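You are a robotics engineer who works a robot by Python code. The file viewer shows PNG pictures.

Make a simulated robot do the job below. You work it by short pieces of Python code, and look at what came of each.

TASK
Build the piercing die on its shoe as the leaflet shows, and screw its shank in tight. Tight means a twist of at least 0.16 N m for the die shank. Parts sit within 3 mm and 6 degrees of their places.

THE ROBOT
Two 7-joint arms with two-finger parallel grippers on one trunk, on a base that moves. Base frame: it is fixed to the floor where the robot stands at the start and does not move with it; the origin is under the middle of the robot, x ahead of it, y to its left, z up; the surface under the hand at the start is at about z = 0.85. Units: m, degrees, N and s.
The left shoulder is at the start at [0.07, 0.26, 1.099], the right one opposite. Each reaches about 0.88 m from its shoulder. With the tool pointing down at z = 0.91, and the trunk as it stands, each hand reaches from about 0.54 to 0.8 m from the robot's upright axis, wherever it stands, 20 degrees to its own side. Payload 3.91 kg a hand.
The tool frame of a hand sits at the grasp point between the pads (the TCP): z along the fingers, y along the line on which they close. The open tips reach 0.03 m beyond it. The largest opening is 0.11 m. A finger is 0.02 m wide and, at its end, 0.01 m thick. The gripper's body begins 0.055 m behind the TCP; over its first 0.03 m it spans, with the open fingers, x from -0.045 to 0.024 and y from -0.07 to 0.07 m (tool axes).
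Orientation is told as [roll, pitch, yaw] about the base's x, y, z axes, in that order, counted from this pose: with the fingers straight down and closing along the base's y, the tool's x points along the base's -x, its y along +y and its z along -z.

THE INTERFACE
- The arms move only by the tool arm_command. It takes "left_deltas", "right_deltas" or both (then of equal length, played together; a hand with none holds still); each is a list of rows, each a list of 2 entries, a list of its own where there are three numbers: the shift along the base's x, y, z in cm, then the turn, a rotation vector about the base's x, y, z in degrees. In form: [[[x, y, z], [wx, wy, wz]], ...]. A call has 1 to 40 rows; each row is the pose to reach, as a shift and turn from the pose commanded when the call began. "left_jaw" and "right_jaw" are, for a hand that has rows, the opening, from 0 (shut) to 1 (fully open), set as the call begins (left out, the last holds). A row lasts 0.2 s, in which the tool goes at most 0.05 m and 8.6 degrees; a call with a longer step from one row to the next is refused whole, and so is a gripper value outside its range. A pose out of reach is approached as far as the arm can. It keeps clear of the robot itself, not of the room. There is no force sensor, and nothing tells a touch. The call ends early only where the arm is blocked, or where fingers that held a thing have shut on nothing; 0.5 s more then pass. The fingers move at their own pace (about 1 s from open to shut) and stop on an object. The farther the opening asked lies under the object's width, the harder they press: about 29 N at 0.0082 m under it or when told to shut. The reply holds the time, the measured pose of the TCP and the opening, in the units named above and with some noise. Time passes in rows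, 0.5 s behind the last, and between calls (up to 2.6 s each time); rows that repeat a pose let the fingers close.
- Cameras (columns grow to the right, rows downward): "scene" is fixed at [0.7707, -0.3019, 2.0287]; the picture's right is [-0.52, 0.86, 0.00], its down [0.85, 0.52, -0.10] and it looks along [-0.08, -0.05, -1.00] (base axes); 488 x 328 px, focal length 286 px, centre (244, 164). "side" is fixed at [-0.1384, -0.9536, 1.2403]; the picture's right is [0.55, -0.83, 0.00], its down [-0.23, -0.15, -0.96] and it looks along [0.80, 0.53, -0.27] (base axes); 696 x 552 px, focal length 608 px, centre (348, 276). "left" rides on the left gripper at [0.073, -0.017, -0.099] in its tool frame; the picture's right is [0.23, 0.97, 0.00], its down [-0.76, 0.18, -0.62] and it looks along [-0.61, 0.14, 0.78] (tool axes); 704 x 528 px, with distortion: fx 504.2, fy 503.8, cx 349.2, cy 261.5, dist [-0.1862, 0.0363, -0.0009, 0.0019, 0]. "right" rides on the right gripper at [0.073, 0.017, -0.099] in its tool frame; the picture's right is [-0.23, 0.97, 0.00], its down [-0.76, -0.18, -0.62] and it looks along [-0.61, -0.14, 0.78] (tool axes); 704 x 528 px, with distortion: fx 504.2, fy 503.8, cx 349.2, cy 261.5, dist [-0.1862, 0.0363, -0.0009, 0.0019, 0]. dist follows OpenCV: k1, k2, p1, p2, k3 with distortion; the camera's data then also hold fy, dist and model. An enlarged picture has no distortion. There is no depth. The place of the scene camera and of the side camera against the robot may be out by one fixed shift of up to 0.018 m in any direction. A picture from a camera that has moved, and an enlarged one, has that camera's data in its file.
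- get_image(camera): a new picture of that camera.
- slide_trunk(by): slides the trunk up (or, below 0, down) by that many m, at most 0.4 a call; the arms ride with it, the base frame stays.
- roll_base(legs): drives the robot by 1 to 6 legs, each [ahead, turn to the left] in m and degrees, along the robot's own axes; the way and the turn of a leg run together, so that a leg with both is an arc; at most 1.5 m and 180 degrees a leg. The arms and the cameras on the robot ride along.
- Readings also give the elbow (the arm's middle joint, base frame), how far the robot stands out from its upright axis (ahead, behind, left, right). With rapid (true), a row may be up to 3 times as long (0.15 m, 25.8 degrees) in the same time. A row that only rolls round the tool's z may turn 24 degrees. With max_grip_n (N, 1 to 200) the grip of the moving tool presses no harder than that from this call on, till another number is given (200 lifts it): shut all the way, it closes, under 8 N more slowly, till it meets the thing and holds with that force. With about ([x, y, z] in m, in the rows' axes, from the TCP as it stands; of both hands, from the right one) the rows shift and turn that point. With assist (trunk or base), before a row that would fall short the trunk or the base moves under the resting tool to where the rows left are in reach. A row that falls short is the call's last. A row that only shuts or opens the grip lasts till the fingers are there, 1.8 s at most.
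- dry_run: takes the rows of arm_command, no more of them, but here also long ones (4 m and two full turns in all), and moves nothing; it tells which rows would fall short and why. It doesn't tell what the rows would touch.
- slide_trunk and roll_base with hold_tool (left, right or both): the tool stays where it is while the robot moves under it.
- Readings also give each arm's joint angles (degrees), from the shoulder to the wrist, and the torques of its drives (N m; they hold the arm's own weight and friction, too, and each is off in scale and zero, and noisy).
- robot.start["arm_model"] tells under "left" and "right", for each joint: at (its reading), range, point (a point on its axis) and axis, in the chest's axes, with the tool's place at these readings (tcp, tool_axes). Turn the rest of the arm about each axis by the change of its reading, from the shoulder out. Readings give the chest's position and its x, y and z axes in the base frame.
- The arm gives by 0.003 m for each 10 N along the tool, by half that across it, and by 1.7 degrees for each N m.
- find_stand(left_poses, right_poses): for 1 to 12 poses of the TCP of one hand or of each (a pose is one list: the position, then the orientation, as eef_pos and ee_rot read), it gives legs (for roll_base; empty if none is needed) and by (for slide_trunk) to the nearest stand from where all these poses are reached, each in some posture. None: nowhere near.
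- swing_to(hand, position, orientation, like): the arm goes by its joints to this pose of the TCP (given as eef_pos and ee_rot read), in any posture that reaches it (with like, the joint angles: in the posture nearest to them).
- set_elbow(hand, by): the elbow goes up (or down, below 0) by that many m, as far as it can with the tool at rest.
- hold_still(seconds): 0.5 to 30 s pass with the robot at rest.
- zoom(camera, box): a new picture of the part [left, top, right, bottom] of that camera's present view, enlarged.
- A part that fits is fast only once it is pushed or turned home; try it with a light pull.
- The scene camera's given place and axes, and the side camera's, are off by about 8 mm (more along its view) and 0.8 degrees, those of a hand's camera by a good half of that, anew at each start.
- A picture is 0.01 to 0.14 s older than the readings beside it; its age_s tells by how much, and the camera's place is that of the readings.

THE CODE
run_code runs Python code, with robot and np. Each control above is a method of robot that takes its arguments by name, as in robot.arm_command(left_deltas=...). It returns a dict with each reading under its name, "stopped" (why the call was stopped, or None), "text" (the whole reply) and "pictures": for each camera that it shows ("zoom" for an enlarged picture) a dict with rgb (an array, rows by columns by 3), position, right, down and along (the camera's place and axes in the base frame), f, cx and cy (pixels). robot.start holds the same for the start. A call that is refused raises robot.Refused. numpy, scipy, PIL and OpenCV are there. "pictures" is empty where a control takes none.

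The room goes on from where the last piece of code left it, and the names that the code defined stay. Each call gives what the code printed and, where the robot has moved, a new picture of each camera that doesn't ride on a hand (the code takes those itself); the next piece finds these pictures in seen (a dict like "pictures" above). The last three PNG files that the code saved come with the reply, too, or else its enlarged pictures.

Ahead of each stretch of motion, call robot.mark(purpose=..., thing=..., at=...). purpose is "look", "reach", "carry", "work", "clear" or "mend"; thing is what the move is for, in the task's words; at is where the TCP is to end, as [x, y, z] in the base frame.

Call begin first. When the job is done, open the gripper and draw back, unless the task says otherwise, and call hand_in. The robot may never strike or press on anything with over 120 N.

Request:
begin()

```text
The code runs in /workdir/runs/start0.
clock: 0.0
left_eef_pos: [0.5603, 0.2523, 1.1459]
left_ee_rot: [0.0, 0.0, 0.0]
left_finger_gap: 0.11
left_joint angles: [140.6, 14.4, -133.3, 73.2, -83.7, 53.3, 132.2]
left_joint torques: [19.54, -0.08, 2.36, -3.27, -0.23, -0.14, -0.15]
left_elbow: [0.324, 0.3337, 1.3699]
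right_eef_pos: [0.3659, -0.1254, 1.1449]
right_ee_rot: [0.0, 0.0, 0.0]
right_finger_gap: 0.11
right_joint angles: [139.9, 21.4, -89.5, 117.1, -83.6, 49.8, -171.0]
right_joint torques: [11.34, -0.94, 5.11, -7.02, -0.13, -0.05, -0.02]
right_elbow: [0.3041, -0.3709, 1.377]
trunk travel left (down, up): [-0.609, 0.331]
robot x, y, heading: [0.0005, 0.0017, 0.1]
stands out: [0.616, 0.284, 0.415, 0.426]
chest position: [-0.0004, -0.0002, 1.0989]
chest axes: [[1.0, 0.0, -0.0002], [0.0, 1.0, 0.0], [0.0002, 0.0, 1.0]]
at 0 s; pictures: scene, side
```

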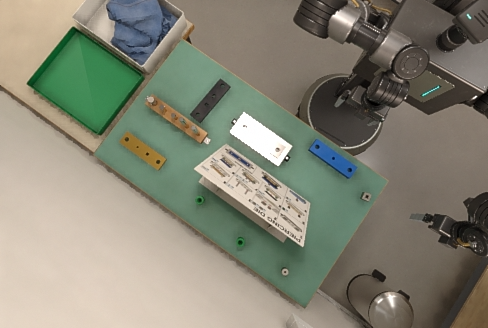

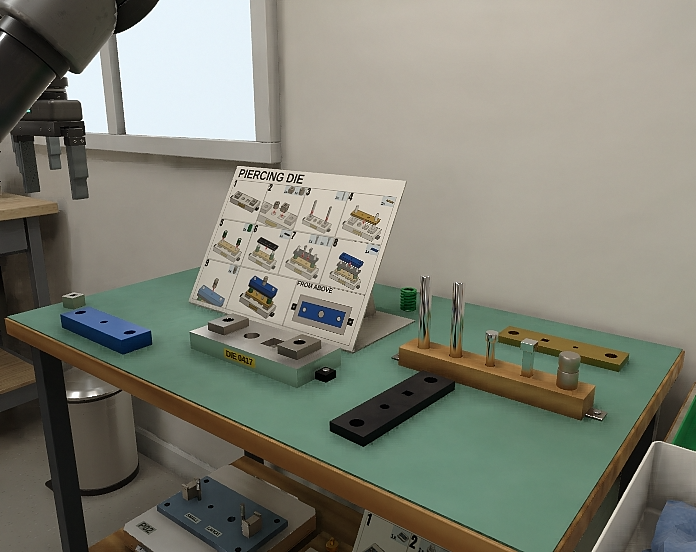

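```python
from PIL import Image
def save(p,name):
    Image.fromarray(np.asarray(p['rgb']).astype(np.uint8)).save(name)
def Z(cam,box,name=None):
    r=robot.zoom(camera=cam,box=box)
    p=r['pictures']['zoom']
    if name: save(p,name)
    return p
a=Z('side',[180,155,420,355],'a.png')
print(a['rgb'].shape,{k:v for k,v in a.items() if k!='rgb'})
b=Z('side',[215,170,315,270],'b.png')
c=Z('side',[295,180,405,290],'c.png')
print(robot.start.keys())
print(robot.start['arm_model'])
```

```text
(552, 696, 3) {'position': array([-0.1384, -0.9536,  1.2403]), 'right': array([ 0.5505, -0.8349,  0.    ]), 'down': array([-0.2278, -0.1502, -0.9621]), 'along': array([ 0.8032,  0.5296, -0.2728]), 'f': 1676.9, 'cx': 480.5, 'cy': 334.0, 'age_s': 0.039}
dict_keys(['stopped', 'text', 'clock', 'left_eef_pos', 'left_ee_rot', 'left_finger_gap', 'left_joint angles', 'left_joint torques', 'left_elbow', 'right_eef_pos', 'right_ee_rot', 'right_finger_gap', 'right_joint angles', 'right_joint torques', 'right_elbow', 'trunk travel left (down, up)', 'robot x, y, heading', 'stands out', 'chest position', 'chest axes', 'pictures', 'arm_model'])
{'left': {'at': [140.61, 14.39, -133.33, 73.15, -83.65, 53.34, 132.23], 'range': [[-66.0, 170.0], [-23.0, 147.0], [-147.0, 147.0], [2.0, 144.0], [-84.0, 84.0], [-115.0, 115.0], [-172.0, 172.0]], 'point': [[0.0698, 0.1878, 0.0001], [0.0698, 0.2601, 0.0001], [0.1396, 0.2883, 0.0851], [0.3224, 0.3323, 0.2742], [0.5194, 0.2062, 0.2838], [0.5612, 0.2523, 0.2376], [0.5612, 0.2523, 0.1826]], 'axis': [[0.0, -1.0, 0.0], [-0.773, 0.0, 0.6344], [-0.6145, -0.2485, -0.7487], [0.4541, 0.6646, -0.5933], [-0.4012, -0.4421, -0.8023], [-0.7404, 0.6722, -0.0002], [-0.0002, 0.0001, 1.0]], 'slides': [False, False, False, False, False, False, False], 'tcp': [0.5612, 0.2523, 0.0476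], 'tool_axes': [[-1.0, 0.0, -0.0002], [0.0, 1.0, -0.0001], [0.0002, -0.0001, -1.0]]}, 'right': {'at': [139.91, 21.37, -89.47, 117.12, -83.65, 49.8, -171.03], 'range': [[-66.0, 170.0], [-23.0, 147.0], [-147.0, 147.0], [2.0, 144.0], [-84.0, 84.0], [-115.0, 115.0], [-172.0, 172.0]], 'point': [[0.0698, -0.1878, 0.0001], [0.0698, -0.2602, 0.0001], [0.1379, -0.3015, 0.081], [0.3038, -0.3692, 0.2785], [0.3071, -0.1352, 0.2857], [0.3656, -0.126, 0.2357], [0.3656, -0.126, 0.1807]], 'axis': [[0.0, -1.0, 0.0], [0.7651, 0.0, -0.6439], [0.5996, -0.3644, 0.7125], [-0.7673, -0.0087, 0.6413], [0.6374, 0.1, 0.764], [-0.1552, 0.9879, 0.0002], [0.0003, 0.0002, -1.0]], 'slides': [False, False, False, False, False, False, False], 'tcp': [0.3657, -0.126, 0.0457], 'tool_axes': [[-1.0, 0.0007, -0.0003], [0.0007, 1.0, 0.0002], [0.0003, 0.0002, -1.0]]}}
at 0 s; pictures: a.png, b.png, c.png
```

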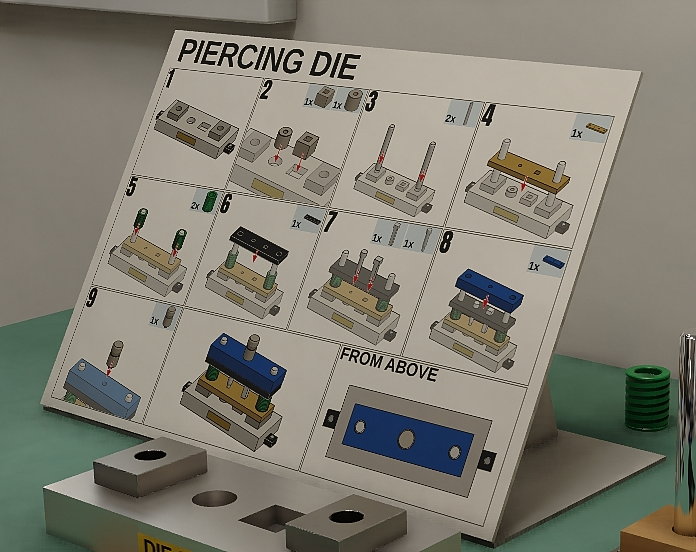

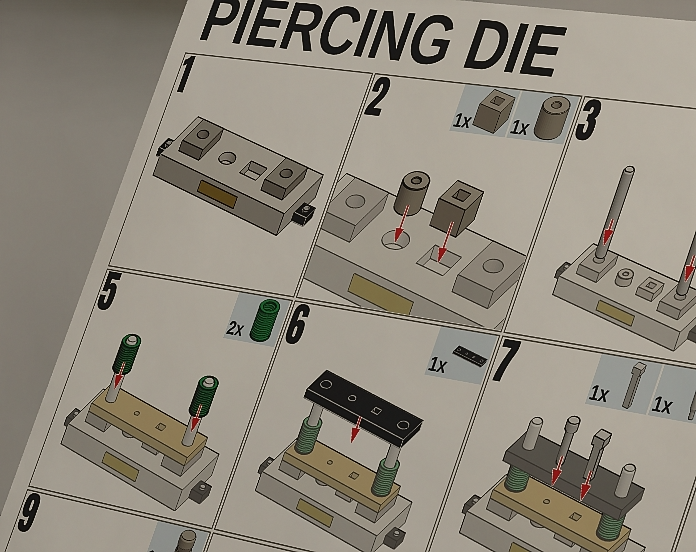

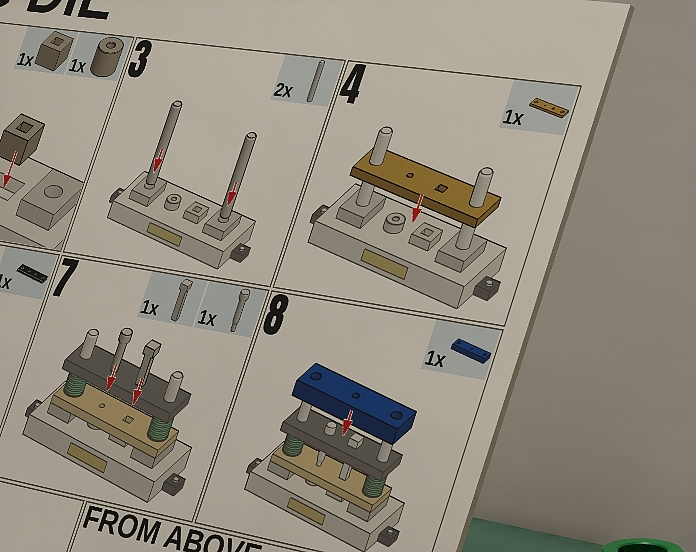

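```python
a=Z('side',[185,245,300,335],'a.png')
b=Z('side',[180,290,350,410],'b.png')
c=Z('side',[390,260,640,440],'c.png')
```

```text
at 0 s; pictures: a.png, b.png, c.png
```

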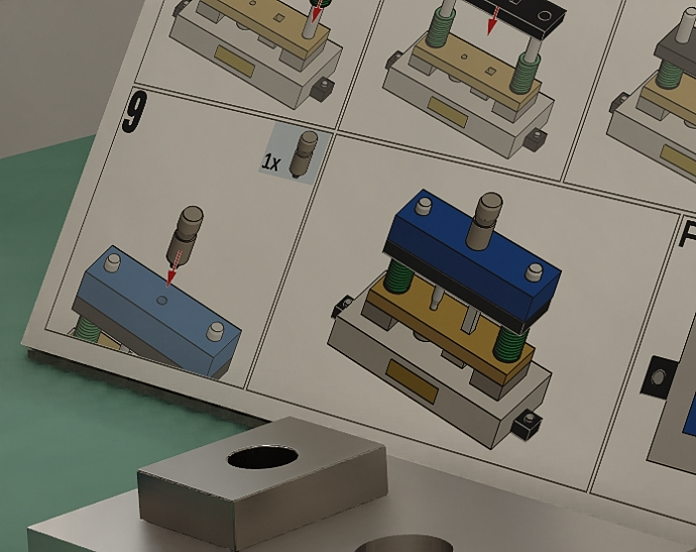

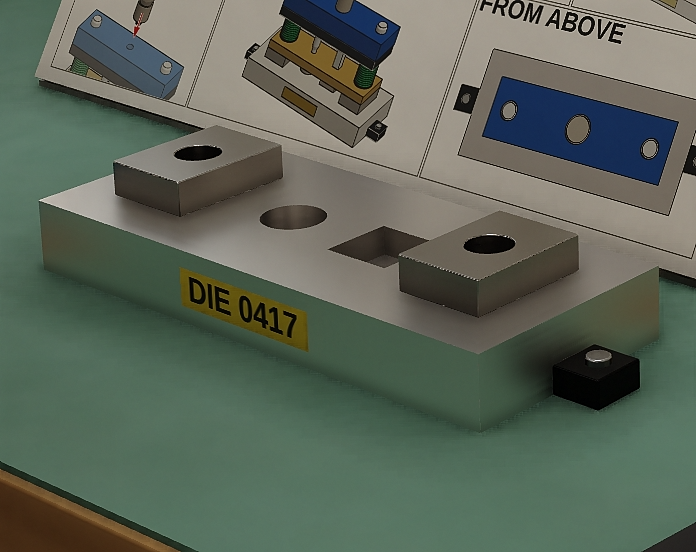

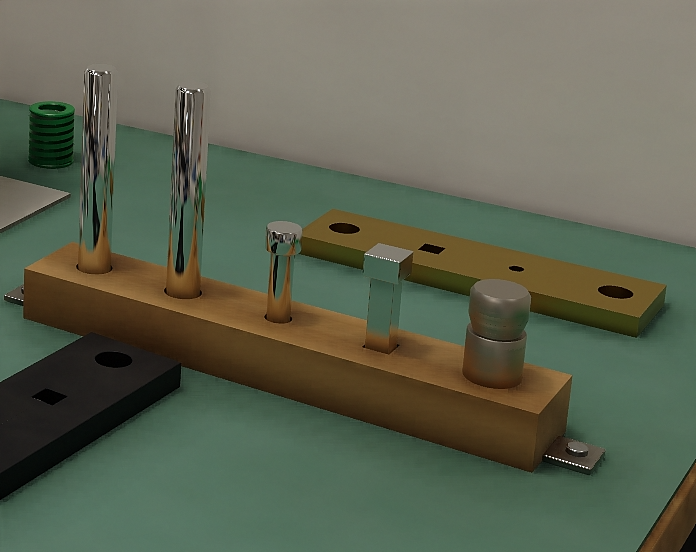

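```python
a=Z('scene',[110,70,245,175],'a.png')
b=Z('scene',[215,95,385,215],'b.png')
c=Z('scene',[170,170,330,290],'c.png')
```

```text
at 0 s; pictures: a.png, b.png, c.png
```

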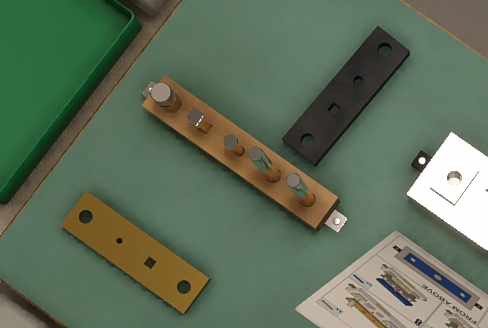

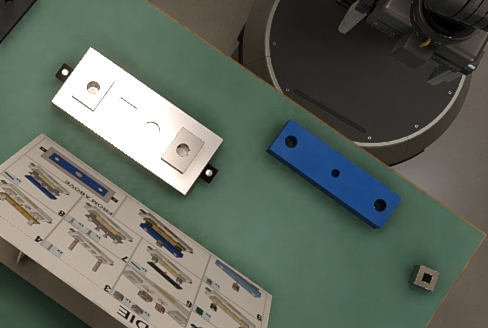

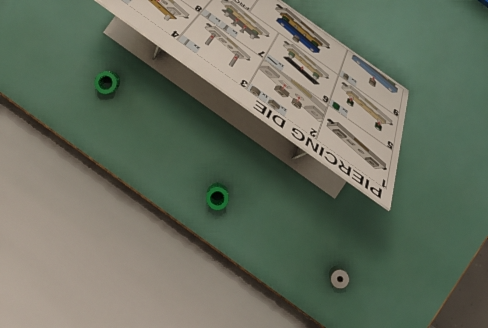

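```python
import cv2
def ray(p,u,v):
    if 'dist' in p and p.get('dist') is not None:
        K=np.array([[p['f'],0,p['cx']],[0,p.get('fy',p['f']),p['cy']],[0,0,1]],float)
        x,y=cv2.undistortPointsIter(np.array([[[u,v]]],float),K,np.array(p['dist'],float),None,None,(3,100,1e-9))[0,0]
    else:
        x=(u-p['cx'])/p['f'];y=(v-p['cy'])/p['f']
    d=np.array(p['along'])+x*np.array(p['right'])+y*np.array(p['down'])
    return np.array(p['position'],float),d/np.linalg.norm(d)
def onz(p,u,v,z):
    o,d=ray(p,u,v);return o+d*(z-o[2])/d[2]
def proj(p,X):
    X=np.atleast_2d(np.array(X,float))-p['position']
    c=np.stack([X@p['right'],X@p['down'],X@p['along']],1)
    if 'dist' in p and p.get('dist') is not None:
        K=np.array([[p['f'],0,p['cx']],[0,p.get('fy',p['f']),p['cy']],[0,0,1]],float)
        return cv2.projectPoints(c,np.zeros(3),np.zeros(3),K,np.array(p['dist'],float))[0][:,0]
    return np.stack([p['cx']+p['f']*c[:,0]/c[:,2],p['cy']+p['f']*c[:,1]/c[:,2]],1)
def tri(*obs):
    A=np.zeros((3,3));b=np.zeros(3);rs=[]
    for p,u,v in obs:
        o,d=ray(p,u,v);M=np.eye(3)-np.outer(d,d);A+=M;b+=M@o;rs.append((o,M))
    X=np.linalg.solve(A,b)
    return X,[np.linalg.norm(M@(X-o)) for o,M in rs]
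np.set_printoptions(precision=4,suppress=True,linewidth=150)
SC=robot.start['pictures']['scene'];SD=robot.start['pictures']['side']
print({k:v for k,v in SC.items() if k!='rgb'})
s1=Z('scene',[220,105,302,170],'a.png')
s2=Z('scene',[135,90,217,150],'b.png')
d3=Z('side',[50,275,166,367],'c.png')
d1=Z('side',[180,290,350,410]); d2=Z('side',[390,260,640,440])
```

```text
{'position': array([ 0.7707, -0.3019,  2.0287]), 'right': array([-0.5178,  0.8555,  0.    ]), 'down': array([ 0.8514,  0.5154, -0.0973]), 'along': array([-0.0832, -0.0504, -0.9953]), 'f': 285.9, 'cx': 244.0, 'cy': 164.0, 'age_s': 0.049}
at 0 s; pictures: a.png, b.png, c.png
```

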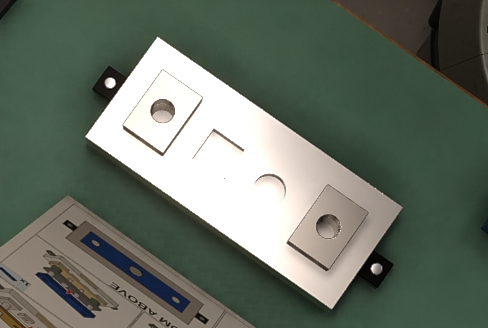

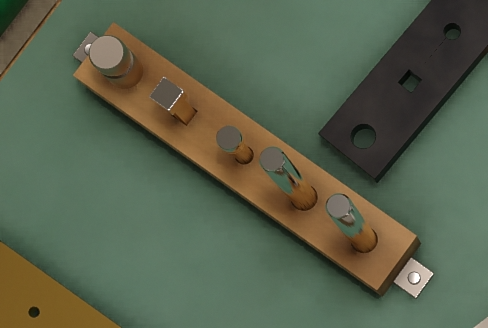

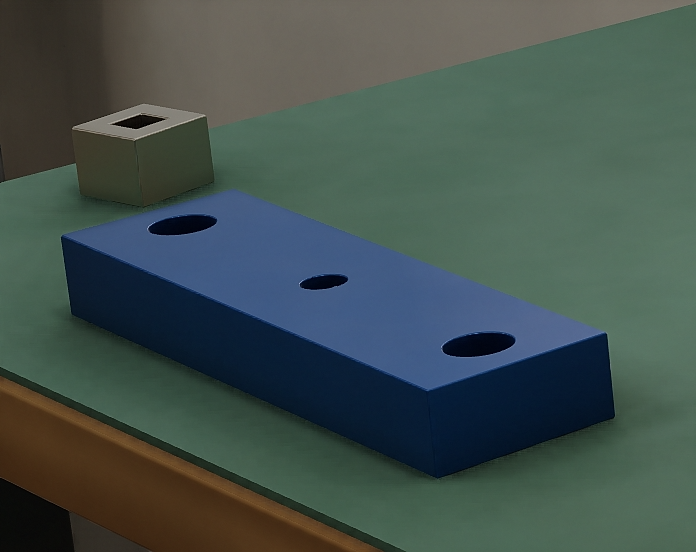

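```python
pts={
'holeR':[(s1,162.5,110.5),(d1,489.5,243.5)],
'holeL':[(s1,328.5,226),(d1,198,152)],
'round':[(s1,270,189),(d1,293.5,216.5)],
'shoe_fr':[(s1,158,37.5),(d1,478,353)],
'shoe_fl':[(s1,402.5,208),(d1,39,202)],
'shoe_br':[(s1,86.5,137),(d1,659,268)],
'pil1':[(s2,338,207),(d2,98,68)],
'pil2':[(s2,272,159.5),(d2,190,88)],
'rpunch':[(s2,229,138.5),(d2,284,227)],
'spunch':[(s2,166,93),(d2,388,252)],
'shank':[(s2,106.5,53),(d2,500.5,290)],
'rack_fl':[(s2,419,239),(d2,24,269)],
'rack_fr':[(s2,113,22),(d2,538,413)],
}
for k,v in pts.items(): print(k,*tri(*v))
s3=Z('scene',[300,130,382,210],'a.png')
s4=Z('scene',[110,120,192,180],'b.png')
s5=Z('scene',[180,70,262,130],'c.png')
for k,(u,v) in dict(sq=(366,197),rd=(285,272),sp1=(200,200),sp2=(241,242),gold=(143,150),blk=(210,100),blue=(333,158)).items(): print(k,onz(SC,u,v,0.87))
```

```text
holeR [ 0.5403 -0.4281  0.8938] [np.float64(0.008025214208395364), np.float64(0.008025214208395585)]
holeL [ 0.552  -0.2682  0.8936] [np.float64(0.006984638395812824), np.float64(0.006984638395812694)]
round [ 0.5477 -0.3232  0.879 ] [np.float64(0.007215701369933223), np.float64(0.007215701369933076)]
shoe_fr [ 0.4873 -0.4641  0.8792] [np.float64(0.008285190130663719), np.float64(0.008285190130663832)]
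shoe_fl [ 0.5052 -0.2244  0.8774] [np.float64(0.006803139038831617), np.float64(0.006803139038831649)]
shoe_br [ 0.5881 -0.4711  0.8777] [np.float64(0.00796232499082667), np.float64(0.007962324990826669)]
pil1 [ 0.6626 -0.5751  0.9942] [np.float64(0.009179806702317033), np.float64(0.009179806702316981)]
pil2 [ 0.6583 -0.6304  0.9934] [np.float64(0.009337297163114907), np.float64(0.009337297163114967)]
rpunch [ 0.655  -0.6862  0.9293] [np.float64(0.008818360818660182), np.float64(0.008818360818660071)]
spunch [ 0.6505 -0.7419  0.9299] [np.float64(0.009525372022267808), np.float64(0.009525372022267681)]
shank [ 0.6476 -0.797   0.9241] [np.float64(0.009550081807333695), np.float64(0.009550081807333738)]
rack_fl [ 0.6403 -0.5435  0.8776] [np.float64(0.007869634236320148), np.float64(0.007869634236320274)]
rack_fr [ 0.62   -0.8255  0.8798] [np.float64(0.010109214317779124), np.float64(0.010109214317778956)]
sq [0.5337 0.1288 0.87  ]
rd [ 0.955  -0.0022  0.87  ]
sp1 [ 0.89   -0.4366  0.87  ]
sp2 [ 0.9459 -0.2098  0.87  ]
gold [ 0.8386 -0.7439  0.87  ]
blk [ 0.5181 -0.6203  0.87  ]
blue [ 0.4648 -0.0626  0.87  ]
at 0 s; pictures: a.png, b.png, c.png
```

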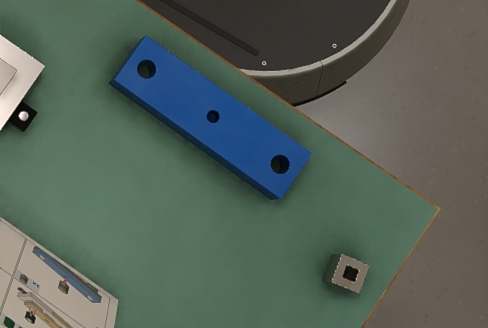

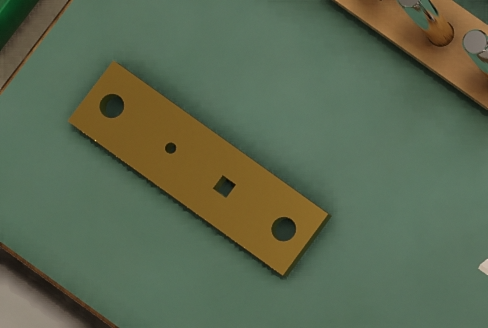

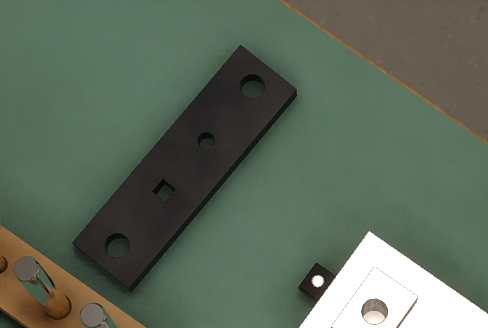

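```python
rl=robot.get_image(camera='left');rr=robot.get_image(camera='right')
save(rl['pictures']['left'],'a.png');save(rr['pictures']['right'],'b.png')
print({k:v for k,v in rr['pictures']['right'].items() if k!='rgb'})
print({k:v for k,v in rr.items() if k!='pictures'})
for k,(u,v) in dict(fl=(388,180),fr=(183,40),br=(95,155),bl=(305,306)).items(): print(k,onz(SC,u,v,0.85))
# leaflet corners
print('TL',tri((SC,304,247),(SD,236,166.5)))
print('TR',tri((SC,194,169),(SD,406,181)))
print('BL',tri((SC,310,202),(SD,189,302)))
print('BR',tri((SC,225,144),(SD,352,351)))
Image.fromarray(SC['rgb']).resize((1464,984),Image.LANCZOS).save('c.png')
```

```text
{'position': array([ 0.2918, -0.108 ,  1.2423]), 'right': array([ 0.2282,  0.9736, -0.0009]), 'down': array([ 0.7613, -0.1778,  0.6236]), 'along': array([ 0.6069, -0.143 , -0.7818]), 'f': 504.2, 'cx': 349.2, 'cy': 261.5, 'fy': 503.8, 'dist': array([-0.1862,  0.0363, -0.0009,  0.0019,  0.    ]), 'model': 'radial', 'age_s': 0.055}
{'stopped': None, 'text': 'taken', 'taken': ''}
fl [0.4216 0.1802 0.85  ]
fr [ 0.3478 -0.8664  0.85  ]
br [ 0.9606 -0.9107  0.85  ]
bl [1.0296 0.1365 0.85  ]
TL (array([ 0.8165, -0.0479,  1.1121]), [np.float64(0.005679740160854853), np.float64(0.005679740160854751)])
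TR (array([ 0.7875, -0.4702,  1.115 ]), [np.float64(0.0074956213048883), np.float64(0.007495621304888288)])
BL (array([ 0.6625, -0.0467,  0.8537]), [np.float64(0.005313118942262855), np.float64(0.005313118942262704)])
BR (array([ 0.6361, -0.4633,  0.8545]), [np.float64(0.010568251237168824), np.float64(0.0105682512371688)])
at 0 s; pictures: a.png, b.png, c.png
```

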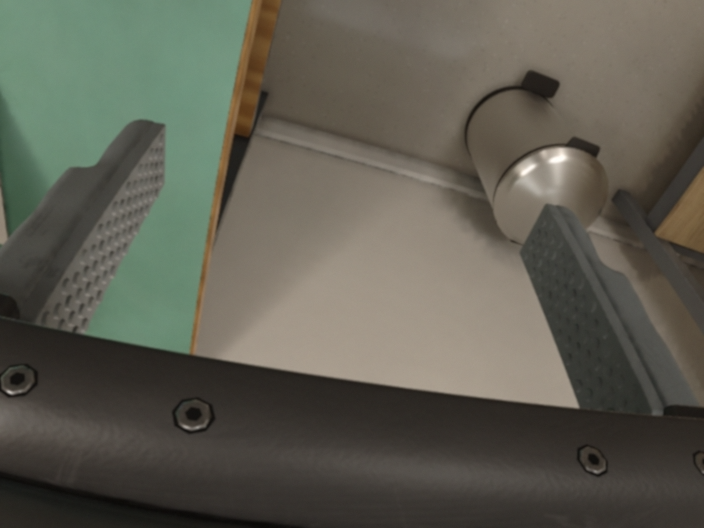

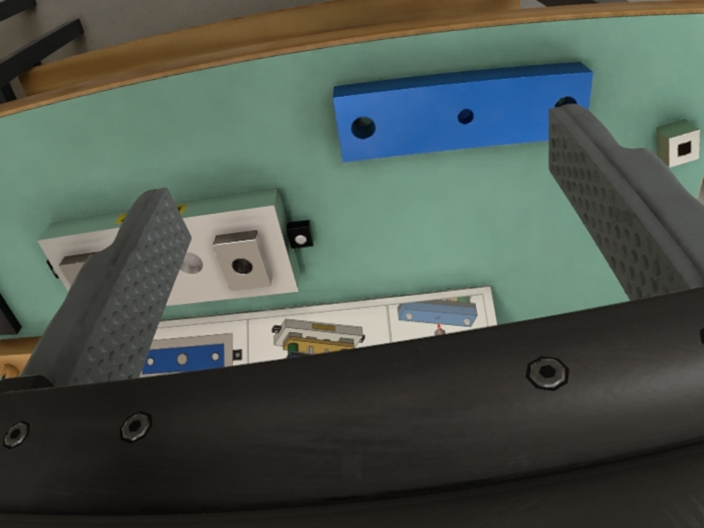

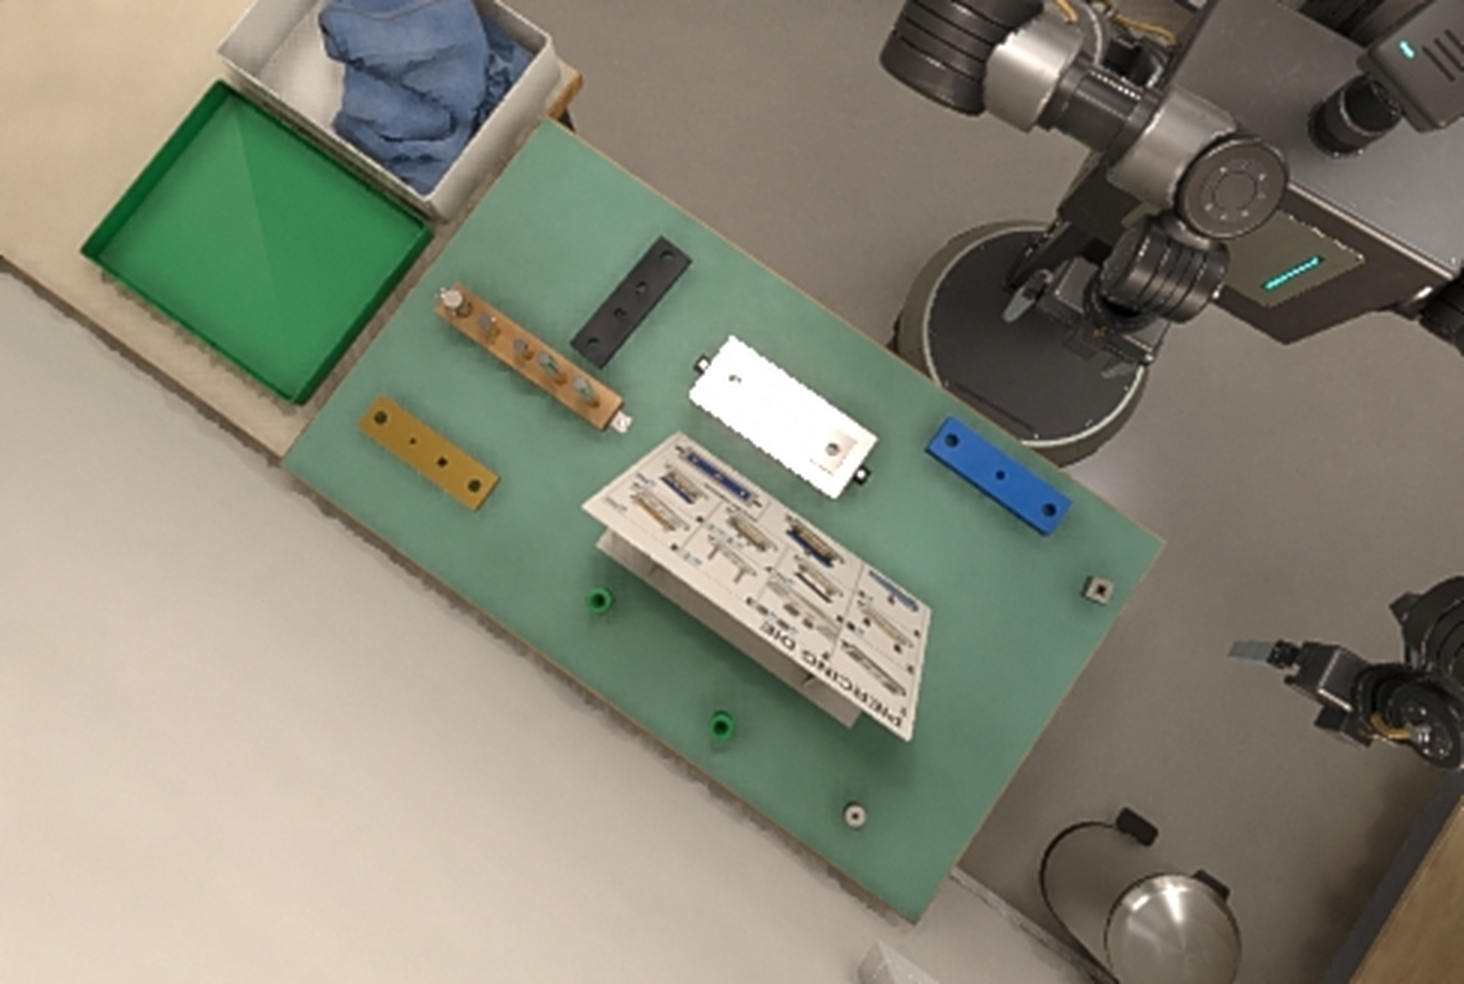

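```python
from scipy.spatial.transform import Rotation as Rot
from scipy.optimize import least_squares, minimize
AM=robot.start['arm_model']
def rod(a,t):
    K=np.array([[0,-a[2],a[1]],[a[2],0,-a[0]],[-a[1],a[0],0]]);return np.eye(3)+np.sin(t)*K+(1-np.cos(t))*K@K
AMn={h:dict(at=np.array(m['at']),rng=np.array(m['range']),P=np.array(m['point']),A=np.array(m['axis'])/np.linalg.norm(m['axis'],axis=1)[:,None],tcp=np.array(m['tcp']),R=np.array(m['tool_axes']).T) for h,m in AM.items()}
def fk(h,q,st):
    # st = x,y,heading,chest z
    m=AMn[h];R=rod([0,0,1],np.radians(st[2]));t=np.array([st[0],st[1],st[3]],float)
    Ps=[];As=[]
    for i in range(7):
        Ps.append(R@m['P'][i]+t);As.append(R@m['A'][i])
        Ri=rod(m['A'][i],np.radians(q[i]-m['at'][i]))
        t=t+R@(m['P'][i]-Ri@m['P'][i]);R=R@Ri
    return R@m['tcp']+t,R@m['R'],np.array(Ps),np.array(As)
R0=np.diag([-1.,1,-1])
def Rof(rpy): return Rot.from_euler('xyz',rpy,degrees=True).as_matrix()@R0
def rpyof(R): return Rot.from_matrix(R@R0.T).as_euler('xyz',degrees=True)
for h in('left','right'):
    p,R,P,A=fk(h,np.zeros(7),[0,0,0,0]);print(h,p,rpyof(R));print(np.hstack([P,A]))
print('bin',tri((SC,391,309),(rl['pictures']['left'],551,195)))
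print('bench corner',onz(SD,57,203,0.9),onz(SC,487,257,0.9),onz(SC,447,327,0.9))
L0=rl['pictures']['left'];RR0=rr['pictures']['right']
print('wall/floor',onz(L0,262,118,0),onz(L0,470,178,0),'bench leg',onz(L0,620,195,0),'tableleg',onz(L0,264,95,0))
a=Z('side',[0,340,420,552],'a.png')
b=Z('scene',[280,0,488,160],'b.png')
c=Z('side',[340,260,440,340],'c.png');d4=c
```

```text
left [ 0.0699  0.26   -0.8778] [ 0.0027 -0.017   0.0103]
[[ 0.0698  0.1878  0.0001  0.     -1.      0.    ]
 [ 0.0698  0.2601  0.0001  1.      0.      0.0002]
 [ 0.0698  0.2601 -0.1134 -0.0002  0.      1.    ]
 [ 0.1009  0.26   -0.3783  0.     -1.      0.    ]
 [ 0.0699  0.2601 -0.6103  1.      0.      0.0002]
 [ 0.0699  0.26   -0.6878  0.0001 -1.     -0.    ]
 [ 0.0699  0.26   -0.7428 -0.0003 -0.      1.    ]]
right [ 0.0698 -0.2601 -0.8779] [ 0.0025  0.0006 -0.0043]
[[ 0.0698 -0.1878  0.0001  0.     -1.      0.    ]
 [ 0.0698 -0.2602  0.0001 -1.      0.     -0.0001]
 [ 0.0698 -0.2601 -0.1134  0.0001 -0.     -1.    ]
 [ 0.1008 -0.2601 -0.3783 -0.0001 -1.     -0.    ]
 [ 0.0698 -0.2601 -0.6104 -1.      0.0001  0.    ]
 [ 0.0698 -0.2601 -0.6879 -0.0001 -1.      0.    ]
 [ 0.0698 -0.2601 -0.7429 -0.      0.     -1.    ]]
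bin (array([0.9035, 0.7532, 0.3586]), [np.float64(0.012394947523792213), np.float64(0.012394947523792384)])
bench corner [1.0888 1.0974 0.9   ] [0.4999 0.6261 0.9   ] [0.8078 0.6121 0.9   ]
wall/floor [1.0382 0.1298 0.    ] [1.0833 0.7256 0.    ] bench leg [1.0207 1.1983 0.    ] tableleg [0.9745 0.126  0.    ]
at 0 s; pictures: a.png, b.png, c.png
```

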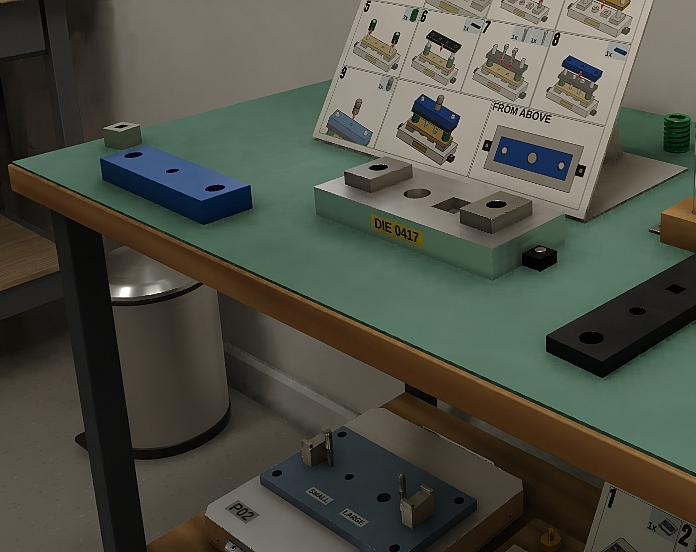

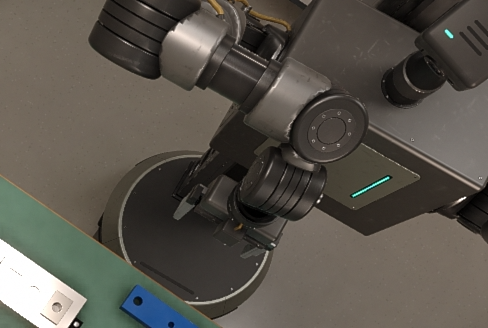

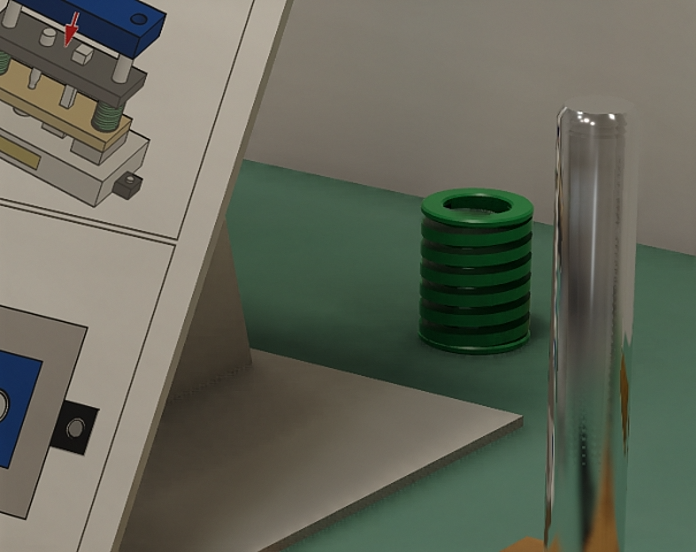

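```python
TH=np.radians(-4.05);EX=np.array([np.cos(TH),np.sin(TH),0]);EY=np.array([-np.sin(TH),np.cos(TH),0])
LF=dict(BR=np.array([0.636,-0.468,0.85]),BL=np.array([0.665,-0.046,0.85]),TR=np.array([0.7875,-0.478,1.115]))
def d_leaf(X):
    o=LF['BR'];u=LF['BL']-o;v=LF['TR']-o;lu=np.linalg.norm(u);u=u/lu;v=v-(v@u)*u;lv=np.linalg.norm(v);v=v/lv
    Y=X-o;a=np.clip(Y@u,0,lu);b=np.clip(Y@v,0,lv)
    return np.linalg.norm(Y-a[:,None]*u-b[:,None]*v,axis=1)
WALL=np.array([1.04,0.13,0])
def d_wall(X): return (WALL-X)@EX
GP=np.array([[x,y,z] for x in(-0.035,0.014) for y in(-0.06,0,0.06) for z in(-0.065,-0.09)]+[[0.073,0,-0.1],[0.08,0.02,-0.12],[0.08,-0.02,-0.12],[0,0.04,0.02],[0,-0.04,0.02]])
GR=np.array([0.012]*12+[0.025,0.025,0.025,0.012,0.012])
def spheres(h,q,st):
    p,R,P,A=fk(h,q,st)
    X=[P[1]+(P[3]-P[1])*t for t in(0.4,0.6,0.8)]+[P[3]]+[P[3]+(P[4]-P[3])*t for t in(0.25,0.5,0.75)]+[P[4],P[5],P[6]]
    r=[0.06]*3+[0.075]+[0.055,0.045,0.05]+[0.058,0.055,0.04]
    return np.vstack([X,p+GP@R.T]),np.r_[r,GR],p,R
def clear(h,q,st):
    X,r,p,R=spheres(h,q,st)
    return (d_leaf(X)-r).min(),(d_wall(X)-r).min()
def ik(h,p,R,st,q0,it=60,lim=2):
    q=np.array(q0,float);rg=AMn[h]['rng']
    for k in range(it):
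        pp,RR,P,A=fk(h,q,st)
        e=np.r_[p-pp,0.3*Rot.from_matrix(R@RR.T).as_rotvec()]
        if np.linalg.norm(e)<1e-4: return q,True
        J=np.vstack([np.cross(A,pp-P).T,0.3*A.T])
        w=np.ones(7)
        for _ in range(2):
            Jw=J*w
            dq=np.degrees(Jw.T@np.linalg.solve(Jw@Jw.T+1e-4*np.eye(6),e))
            bad=((q+dq<rg[:,0]+lim)&(dq<0)&(q<rg[:,0]+lim+1))|((q+dq>rg[:,1]-lim)&(dq>0)&(q>rg[:,1]-lim-1))
            if not bad.any():break
            w[bad]=0
        dq*=min(1,20/max(1e-9,np.abs(dq).max()))
        q=np.clip(q+dq,rg[:,0]+lim,rg[:,1]-lim)
    return q,False
rng=np.random.default_rng(0)
def sols(h,p,rpy,st,n=25):
    out=[];rg=AMn[h]['rng']
    for i in range(n):
        q0=np.array([rng.uniform(20,160),rng.uniform(0,80),rng.uniform(-147,60),rng.uniform(20,100),rng.uniform(-60,0),rng.uniform(-50,60),rng.uniform(-150,150)])
        q,ok=ik(h,np.array(p),Rof(rpy),st,q0,40)
        if ok: out.append((clear(h,q,st),q))
    out.sort(key=lambda s:-s[0][0]);return out
TG=dict(rd=[0.955,-0.002,0.89],sp2=[0.946,-0.21,0.90],sp1=[0.89,-0.437,0.90])
import time;t=time.time()
for h,sts in (('right',[(0.11,-0.15,60),(0.11,-0.15,80),(0.1,-0.35,60)]),('left',[(0.11,-0.1,-45),(0.11,-0.15,-65),(0.1,-0.3,-45),(0.1,-0.3,-70)])):
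  for s in sts:
    for z in(1.2,1.3,1.38):
        line=[]
        for k,p in TG.items():
            o=sols(h,p,[0,0,-4],list(s)+[z],12)
            line.append(f"{k} "+(f"{o[0][0][0]:.3f} {np.round(o[0][1]).astype(int)}" if o else "none"))
        print(h,s,z,' | '.join(line))
print(time.time()-t)
for k,p in TG.items():
    for h in('left','right'):
        print(k,h,robot.find_stand(**{h+'_poses':[p+[0,0,0]]})['text'])
```

```text
right (0.11, -0.15, 60) 1.2 rd 0.016 [  95   46 -136   36  -66   35  150] | sp2 0.044 [ 113   43  127   70   43   32 -148] | sp1 0.024 [ 75 105 -93  65 -76  11 115]
right (0.11, -0.15, 60) 1.3 rd 0.027 [  81   42 -142   29  -46   43  162] | sp2 0.057 [  75   74 -106   52  -63   15  136] | sp1 0.037 [  81   99 -123   62  -52   20  124]
right (0.11, -0.15, 60) 1.38 rd none | sp2 0.059 [ 53  64 -83  31 -62  14 124] | sp1 0.039 [  50   63  145   37   66    4 -136]
right (0.11, -0.15, 80) 1.2 rd 0.048 [ 101   52  114   56   66   23 -118] | sp2 0.049 [ -63  112  -82   65   63   22 -144] | sp1 0.022 [  83  126 -109   49  -74   19   98]
right (0.11, -0.15, 80) 1.3 rd 0.047 [  92   58  144   53   41   31 -131] | sp2 0.054 [ -64  103  -55   63   34   29 -159] | sp1 0.033 [ 131  109   52   17   78   -2 -127]
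right (0.11, -0.15, 80) 1.38 rd 0.048 [ 48  63 -97  17 -53  34 141] | sp2 0.055 [-22  70   9  25 -67   4 105] | sp1 0.022 [-53  63   4  19 -49  38 104]
right (0.1, -0.35, 60) 1.2 rd none | sp2 0.017 [  91   45 -121   25  -77   28  137] | sp1 0.029 [ 120   89 -129   75  -82    2  140]
right (0.1, -0.35, 60) 1.3 rd none | sp2 0.025 [  85   44 -144   34  -46   41  163] | sp1 0.039 [ 28  83 -48  69 -70   1 137]
right (0.1, -0.35, 60) 1.38 rd none | sp2 -0.001 [ 53  37  16   9 -21 -69  44] | sp1 0.039 [  74   41  130   58   59    4 -130]
left (0.11, -0.1, -45) 1.2 rd 0.043 [  88   50 -104   27  -81   13  110] | sp2 -0.025 [ 70  17   3  22  54 -94 -29] | sp1 none
left (0.11, -0.1, -45) 1.3 rd 0.070 [ 64  45 -12   4 -63 -56  62] | sp2 -0.016 [ 66  24   4   9 -27 -76  43] | sp1 none
left (0.11, -0.1, -45) 1.38 rd -0.004 [ 45  30  30  26  14 -78 -14] | sp2 none | sp1 none
left (0.11, -0.15, -65) 1.2 rd 0.051 [ 39  93 -59  52 -75  14 113] | sp2 0.041 [ -59  134  -34   73   13   38 -165] | sp1 0.017 [  90   41 -106   28  -82   14  139]
left (0.11, -0.15, -65) 1.3 rd 0.054 [ 17  81 -41  39 -68  13 107] | sp2 0.052 [  84   39  122   49   65   14 -121] | sp1 0.024 [ 79  30 135  18  66  33 -88]
left (0.11, -0.15, -65) 1.38 rd 0.040 [ 35  70 -82  23 -52  31 114] | sp2 0.052 [ 58  56 -86  20 -64  15 118] | sp1 -0.008 [ 58  32   3   6 -34 -64  62]
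left (0.1, -0.3, -45) 1.2 rd 0.022 [ 63  64  12   5 -61 -77  37] | sp2 0.031 [ 103   50 -145   48  -59   35  135] | sp1 0.014 [ 89  15 114  20  81  22 -85]
left (0.1, -0.3, -45) 1.3 rd 0.010 [ 48  57  27   7 -33 -73  12] | sp2 0.035 [  82   46 -130   31  -57   34  129] | sp1 0.015 [  84   15  142   29   54   38 -109]
left (0.1, -0.3, -45) 1.38 rd none | sp2 0.010 [  67   38 -145   16  -33   51  148] | sp1 -0.018 [ 60  20   0   8 -25 -67  47]
left (0.1, -0.3, -70) 1.2 rd -0.006 [ 111   99  135   13   57   61 -157] | sp2 0.043 [ -57  120  -66   68   42   33 -163] | sp1 0.034 [ 121   74 -145   74  -68   14  155]
left (0.1, -0.3, -70) 1.3 rd -0.002 [-34  81 -50  25 -10  57 142] | sp2 0.053 [-55  91  10  55 -51  24 130] | sp1 0.039 [ 64  74 -83  62 -71   2 144]
left (0.1, -0.3, -70) 1.38 rd none | sp2 0.054 [ 23  72 -52  23 -63  18 105] | sp1 0.039 [ 49  66 -72  49 -64   1 136]
5.850104570388794
rd left legs: [[0.0, -26.6], [0.1677, 0.0], [0.0, -33.4]]
by: 0.0
rd right legs: [[0.15, 0.0], [0.0, 60.0]]
by: 0.0
sp2 left legs: [[0.0, -45.0], [0.2121, 0.0], [0.0, -15.0]]
by: 0.0
sp2 right legs: [[0.15, 0.0], [0.0, 60.0]]
by: 0.0
sp1 left legs: [[0.0, -56.3], [0.2704, 0.0], [0.0, -3.7]]
by: 0.0
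sp1 right legs: [[0.0, -45.0], [0.2121, 0.0], [0.0, 75.0]]
by: 0.0
at 0 s; pictures: scene, side
```

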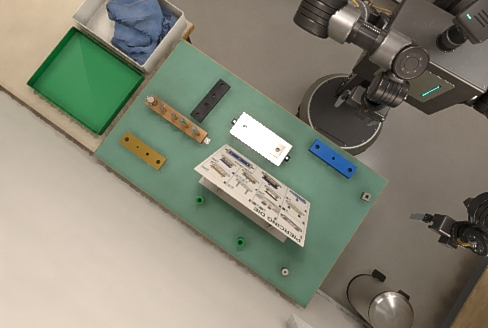

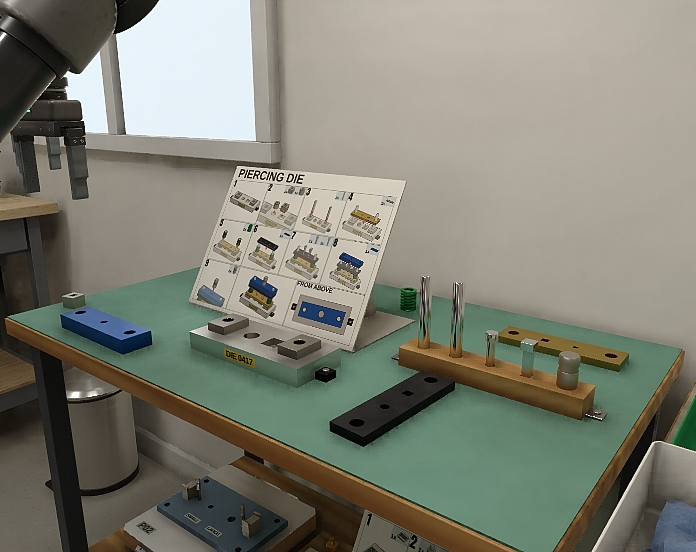

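```python
w1=Z('scene',[255,255,345,328],'a.png')
w2=Z('side',[210,100,326,192],'b.png')
w3=Z('scene',[180,185,265,255],'c.png')
```

```text
at 0 s; pictures: a.png, b.png, c.png
```

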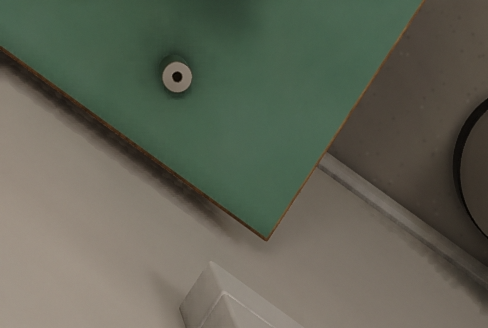

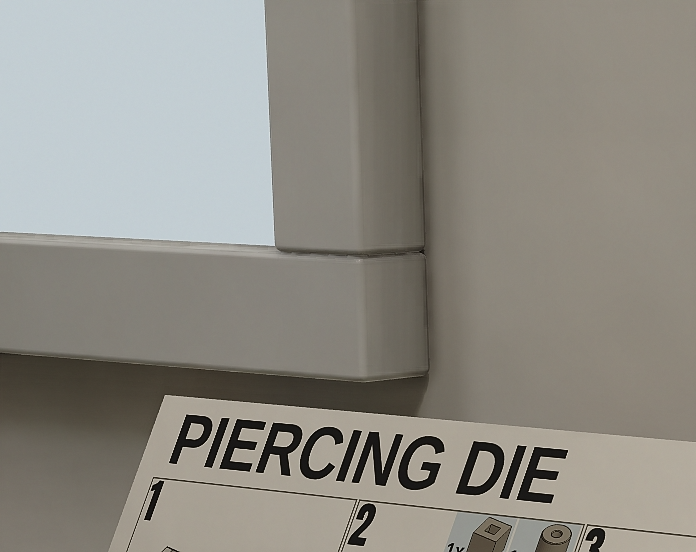

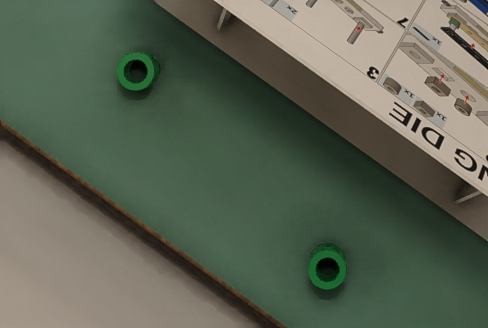

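```python
print('frame front bottom',tri((w1,211,261),(w2,363,381)))
print('frame wall bottom',tri((w1,180,307),(w2,428,374)))
print('sp1 top',tri((w3,135,72),(d4,477,204)))
print('sp2',onz(w3,327,270,0.895),np.linalg.norm(onz(w3,308.5,270,0.895)-onz(w3,345.5,270,0.895)))
print('rd',onz(w1,177,76.5,0.873),np.linalg.norm(onz(w1,162.5,76.5,0.873)-onz(w1,191.5,76.5,0.873)))
print('table corner',onz(w1,268,240,0.85))
h1=Z('right',[170,180,330,300],'a.png')
h2=Z('right',[584,100,704,190],'b.png')
h3=Z('right',[325,20,605,200],'c.png')
```

```text
frame front bottom (array([1.0101, 0.0246, 1.1   ]), [np.float64(0.004235028855703552), np.float64(0.004235028855703633)])
frame wall bottom (array([1.0474, 0.0214, 1.1002]), [np.float64(0.004119350423454801), np.float64(0.004119350423455331)])
sp1 top (array([ 0.8869, -0.4297,  0.889 ]), [np.float64(0.0074710151770163375), np.float64(0.007471015177016343)])
sp2 [ 0.9457 -0.2131  0.895 ] 0.03063270330311451
rd [ 0.9544 -0.0026  0.873 ] 0.025275627642865478
table corner [1.0367 0.1421 0.85  ]
at 0 s; pictures: a.png, b.png, c.png
```

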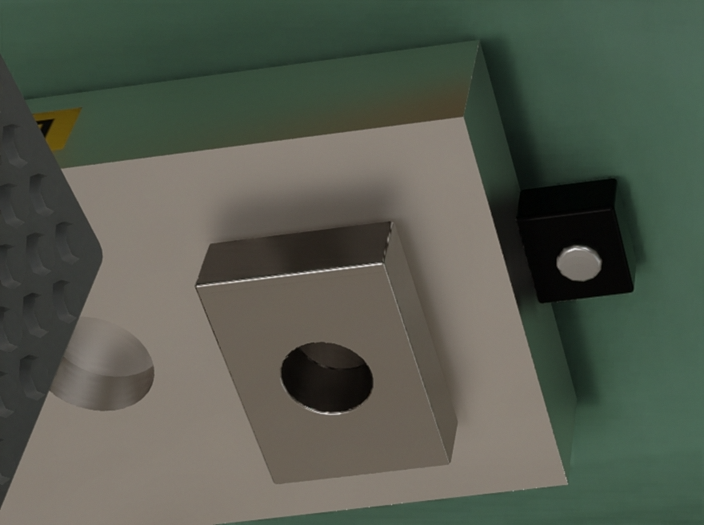

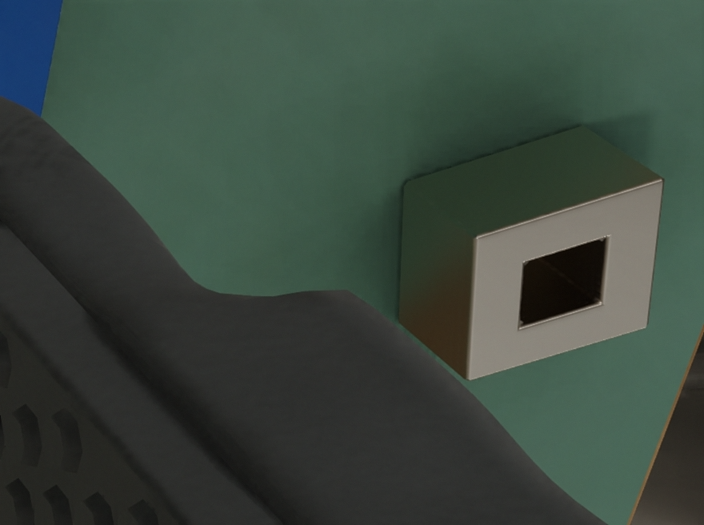

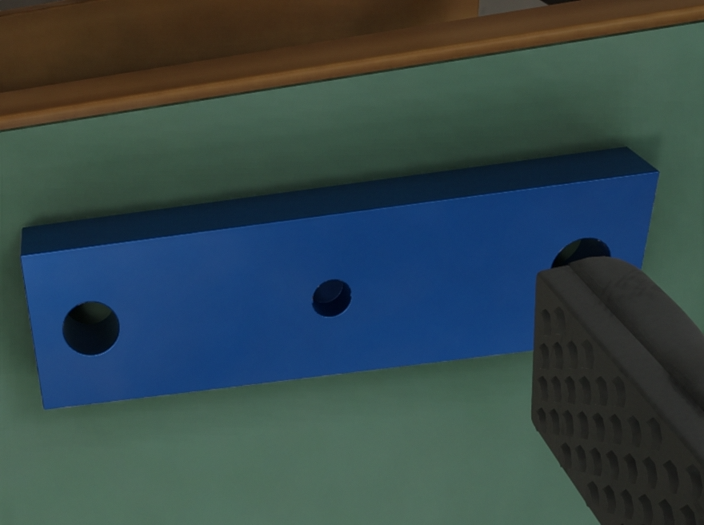

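```python
for p in (RR0,h1,h2,h3): print(p['position'],p['along'],p['right'],p['f'],p['cx'],p['cy'],p.get('fy'))
print('holeL',tri((h1,327,377.5),(d1,198,152)),tri((h1,327,377.5),(s1,328.5,226)))
print('shoe fl',tri((h1,464,118),(d1,39,202)),tri((h1,464,118),(s1,402.5,208)))
C=np.array([onz(h2,u,v,0.873) for u,v in((475,237),(663,179),(646,328),(469,380))]);print(C,C.mean(0),np.linalg.norm(C-np.roll(C,1,0),axis=1),np.degrees(np.arctan2(*(C-np.roll(C,1,0))[:,1::-1].T)))
print('sq',tri((h2,475,237),(d3,134,139)),tri((h2,475,237),(s3,338,253.5)))
print('sq bottom',tri((h2,402,182),(d3,141,207)))
r=robot.dry_run(left_deltas=[[[-3,-12,-15],[0,0,0]]]);print(r['text'])
```

```text
[ 0.2918 -0.108   1.2423] [ 0.6069 -0.143  -0.7818] [ 0.2282  0.9736 -0.0009] 504.2 349.2 261.5 503.8
[ 0.2918 -0.108   1.2423] [ 0.6069 -0.143  -0.7818] [ 0.2282  0.9736 -0.0009] 2138.7 784.9 356.3 None
[ 0.2918 -0.108   1.2423] [ 0.6069 -0.143  -0.7818] [ 0.2282  0.9736 -0.0009] 2276.7 -1107.6 843.5 None
[ 0.2918 -0.108   1.2423] [ 0.6069 -0.143  -0.7818] [ 0.2282  0.9736 -0.0009] 1154.8 58.5 638.3 None
holeL (array([ 0.5445, -0.2658,  0.8959]), [np.float64(6.539092966479875e-05), np.float64(6.539092966485364e-05)]) (array([ 0.5547, -0.2727,  0.8816]), [np.float64(0.0003806738398777964), np.float64(0.00038067383987773083)])
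shoe fl (array([ 0.4988, -0.2223,  0.8802]), [np.float64(0.0004818784249909589), np.float64(0.00048187842499099404)]) (array([ 0.5077, -0.2279,  0.8651]), [np.float64(0.0006391684163101851), np.float64(0.0006391684163103081)])
[[0.5109 0.1183 0.873 ]
 [0.507  0.147  0.873 ]
 [0.5358 0.1507 0.873 ]
 [0.5395 0.1224 0.873 ]] [0.5233 0.1346 0.873 ] [0.0289 0.029  0.029  0.0286] [-171.7104   97.5945    7.3551  -82.5612]
sq (array([0.5088, 0.1171, 0.8753]), [np.float64(0.0007208227545496086), np.float64(0.0007208227545496385)]) (array([0.5168, 0.1188, 0.8636]), [np.float64(0.00474753793474567), np.float64(0.0047475379347457665)])
sq bottom (array([0.5082, 0.1166, 0.8522]), [np.float64(0.0009747465707312917), np.float64(0.00097474657073115)])
every row is in reach
at 0 s; pictures: scene, side
```

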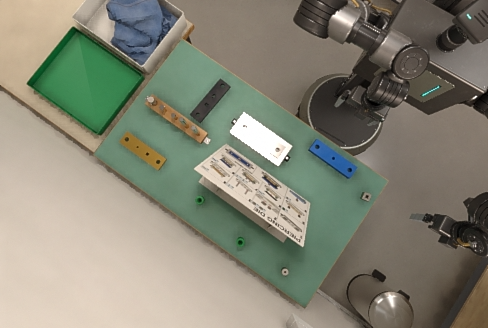

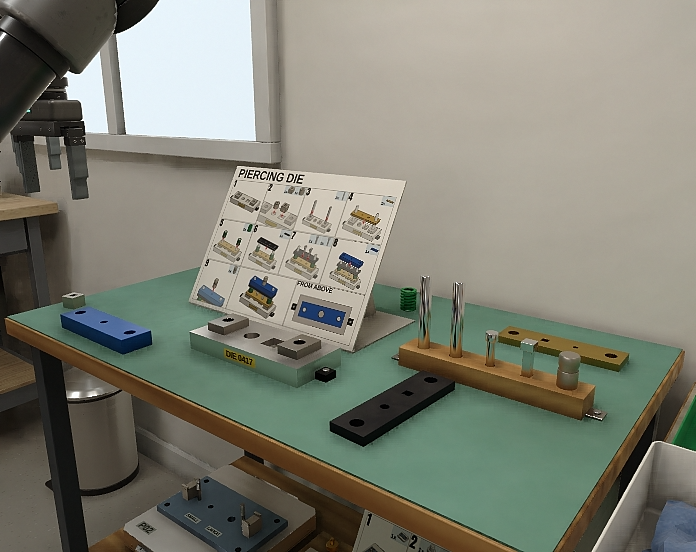

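```python
f1=Z('side',[5,115,121,207],'a.png')
f2=Z('scene',[395,195,477,250],'b.png')
d5=Z('side',[322,355,462,455],'c.png')
print(proj(f1,[[0.5603+x,0.2523+y,1.1459-0.03] for y in(-0.055,0.055) for x in(-0.01,0.01)]))
print(proj(f2,[[0.5603+x,0.2523+y,1.1459-0.03] for y in(-0.055,0.055) for x in(-0.01,0.01)]))
```

```text
[[285.6738 326.0333]
 [342.2489 320.8147]
 [101.1527 307.7454]
 [157.4669 302.9971]]
[[122.7526 114.9417]
 [105.0606 147.6899]
 [307.7686 224.4488]
 [290.3111 257.6037]]
at 0 s; pictures: a.png, b.png, c.png
```

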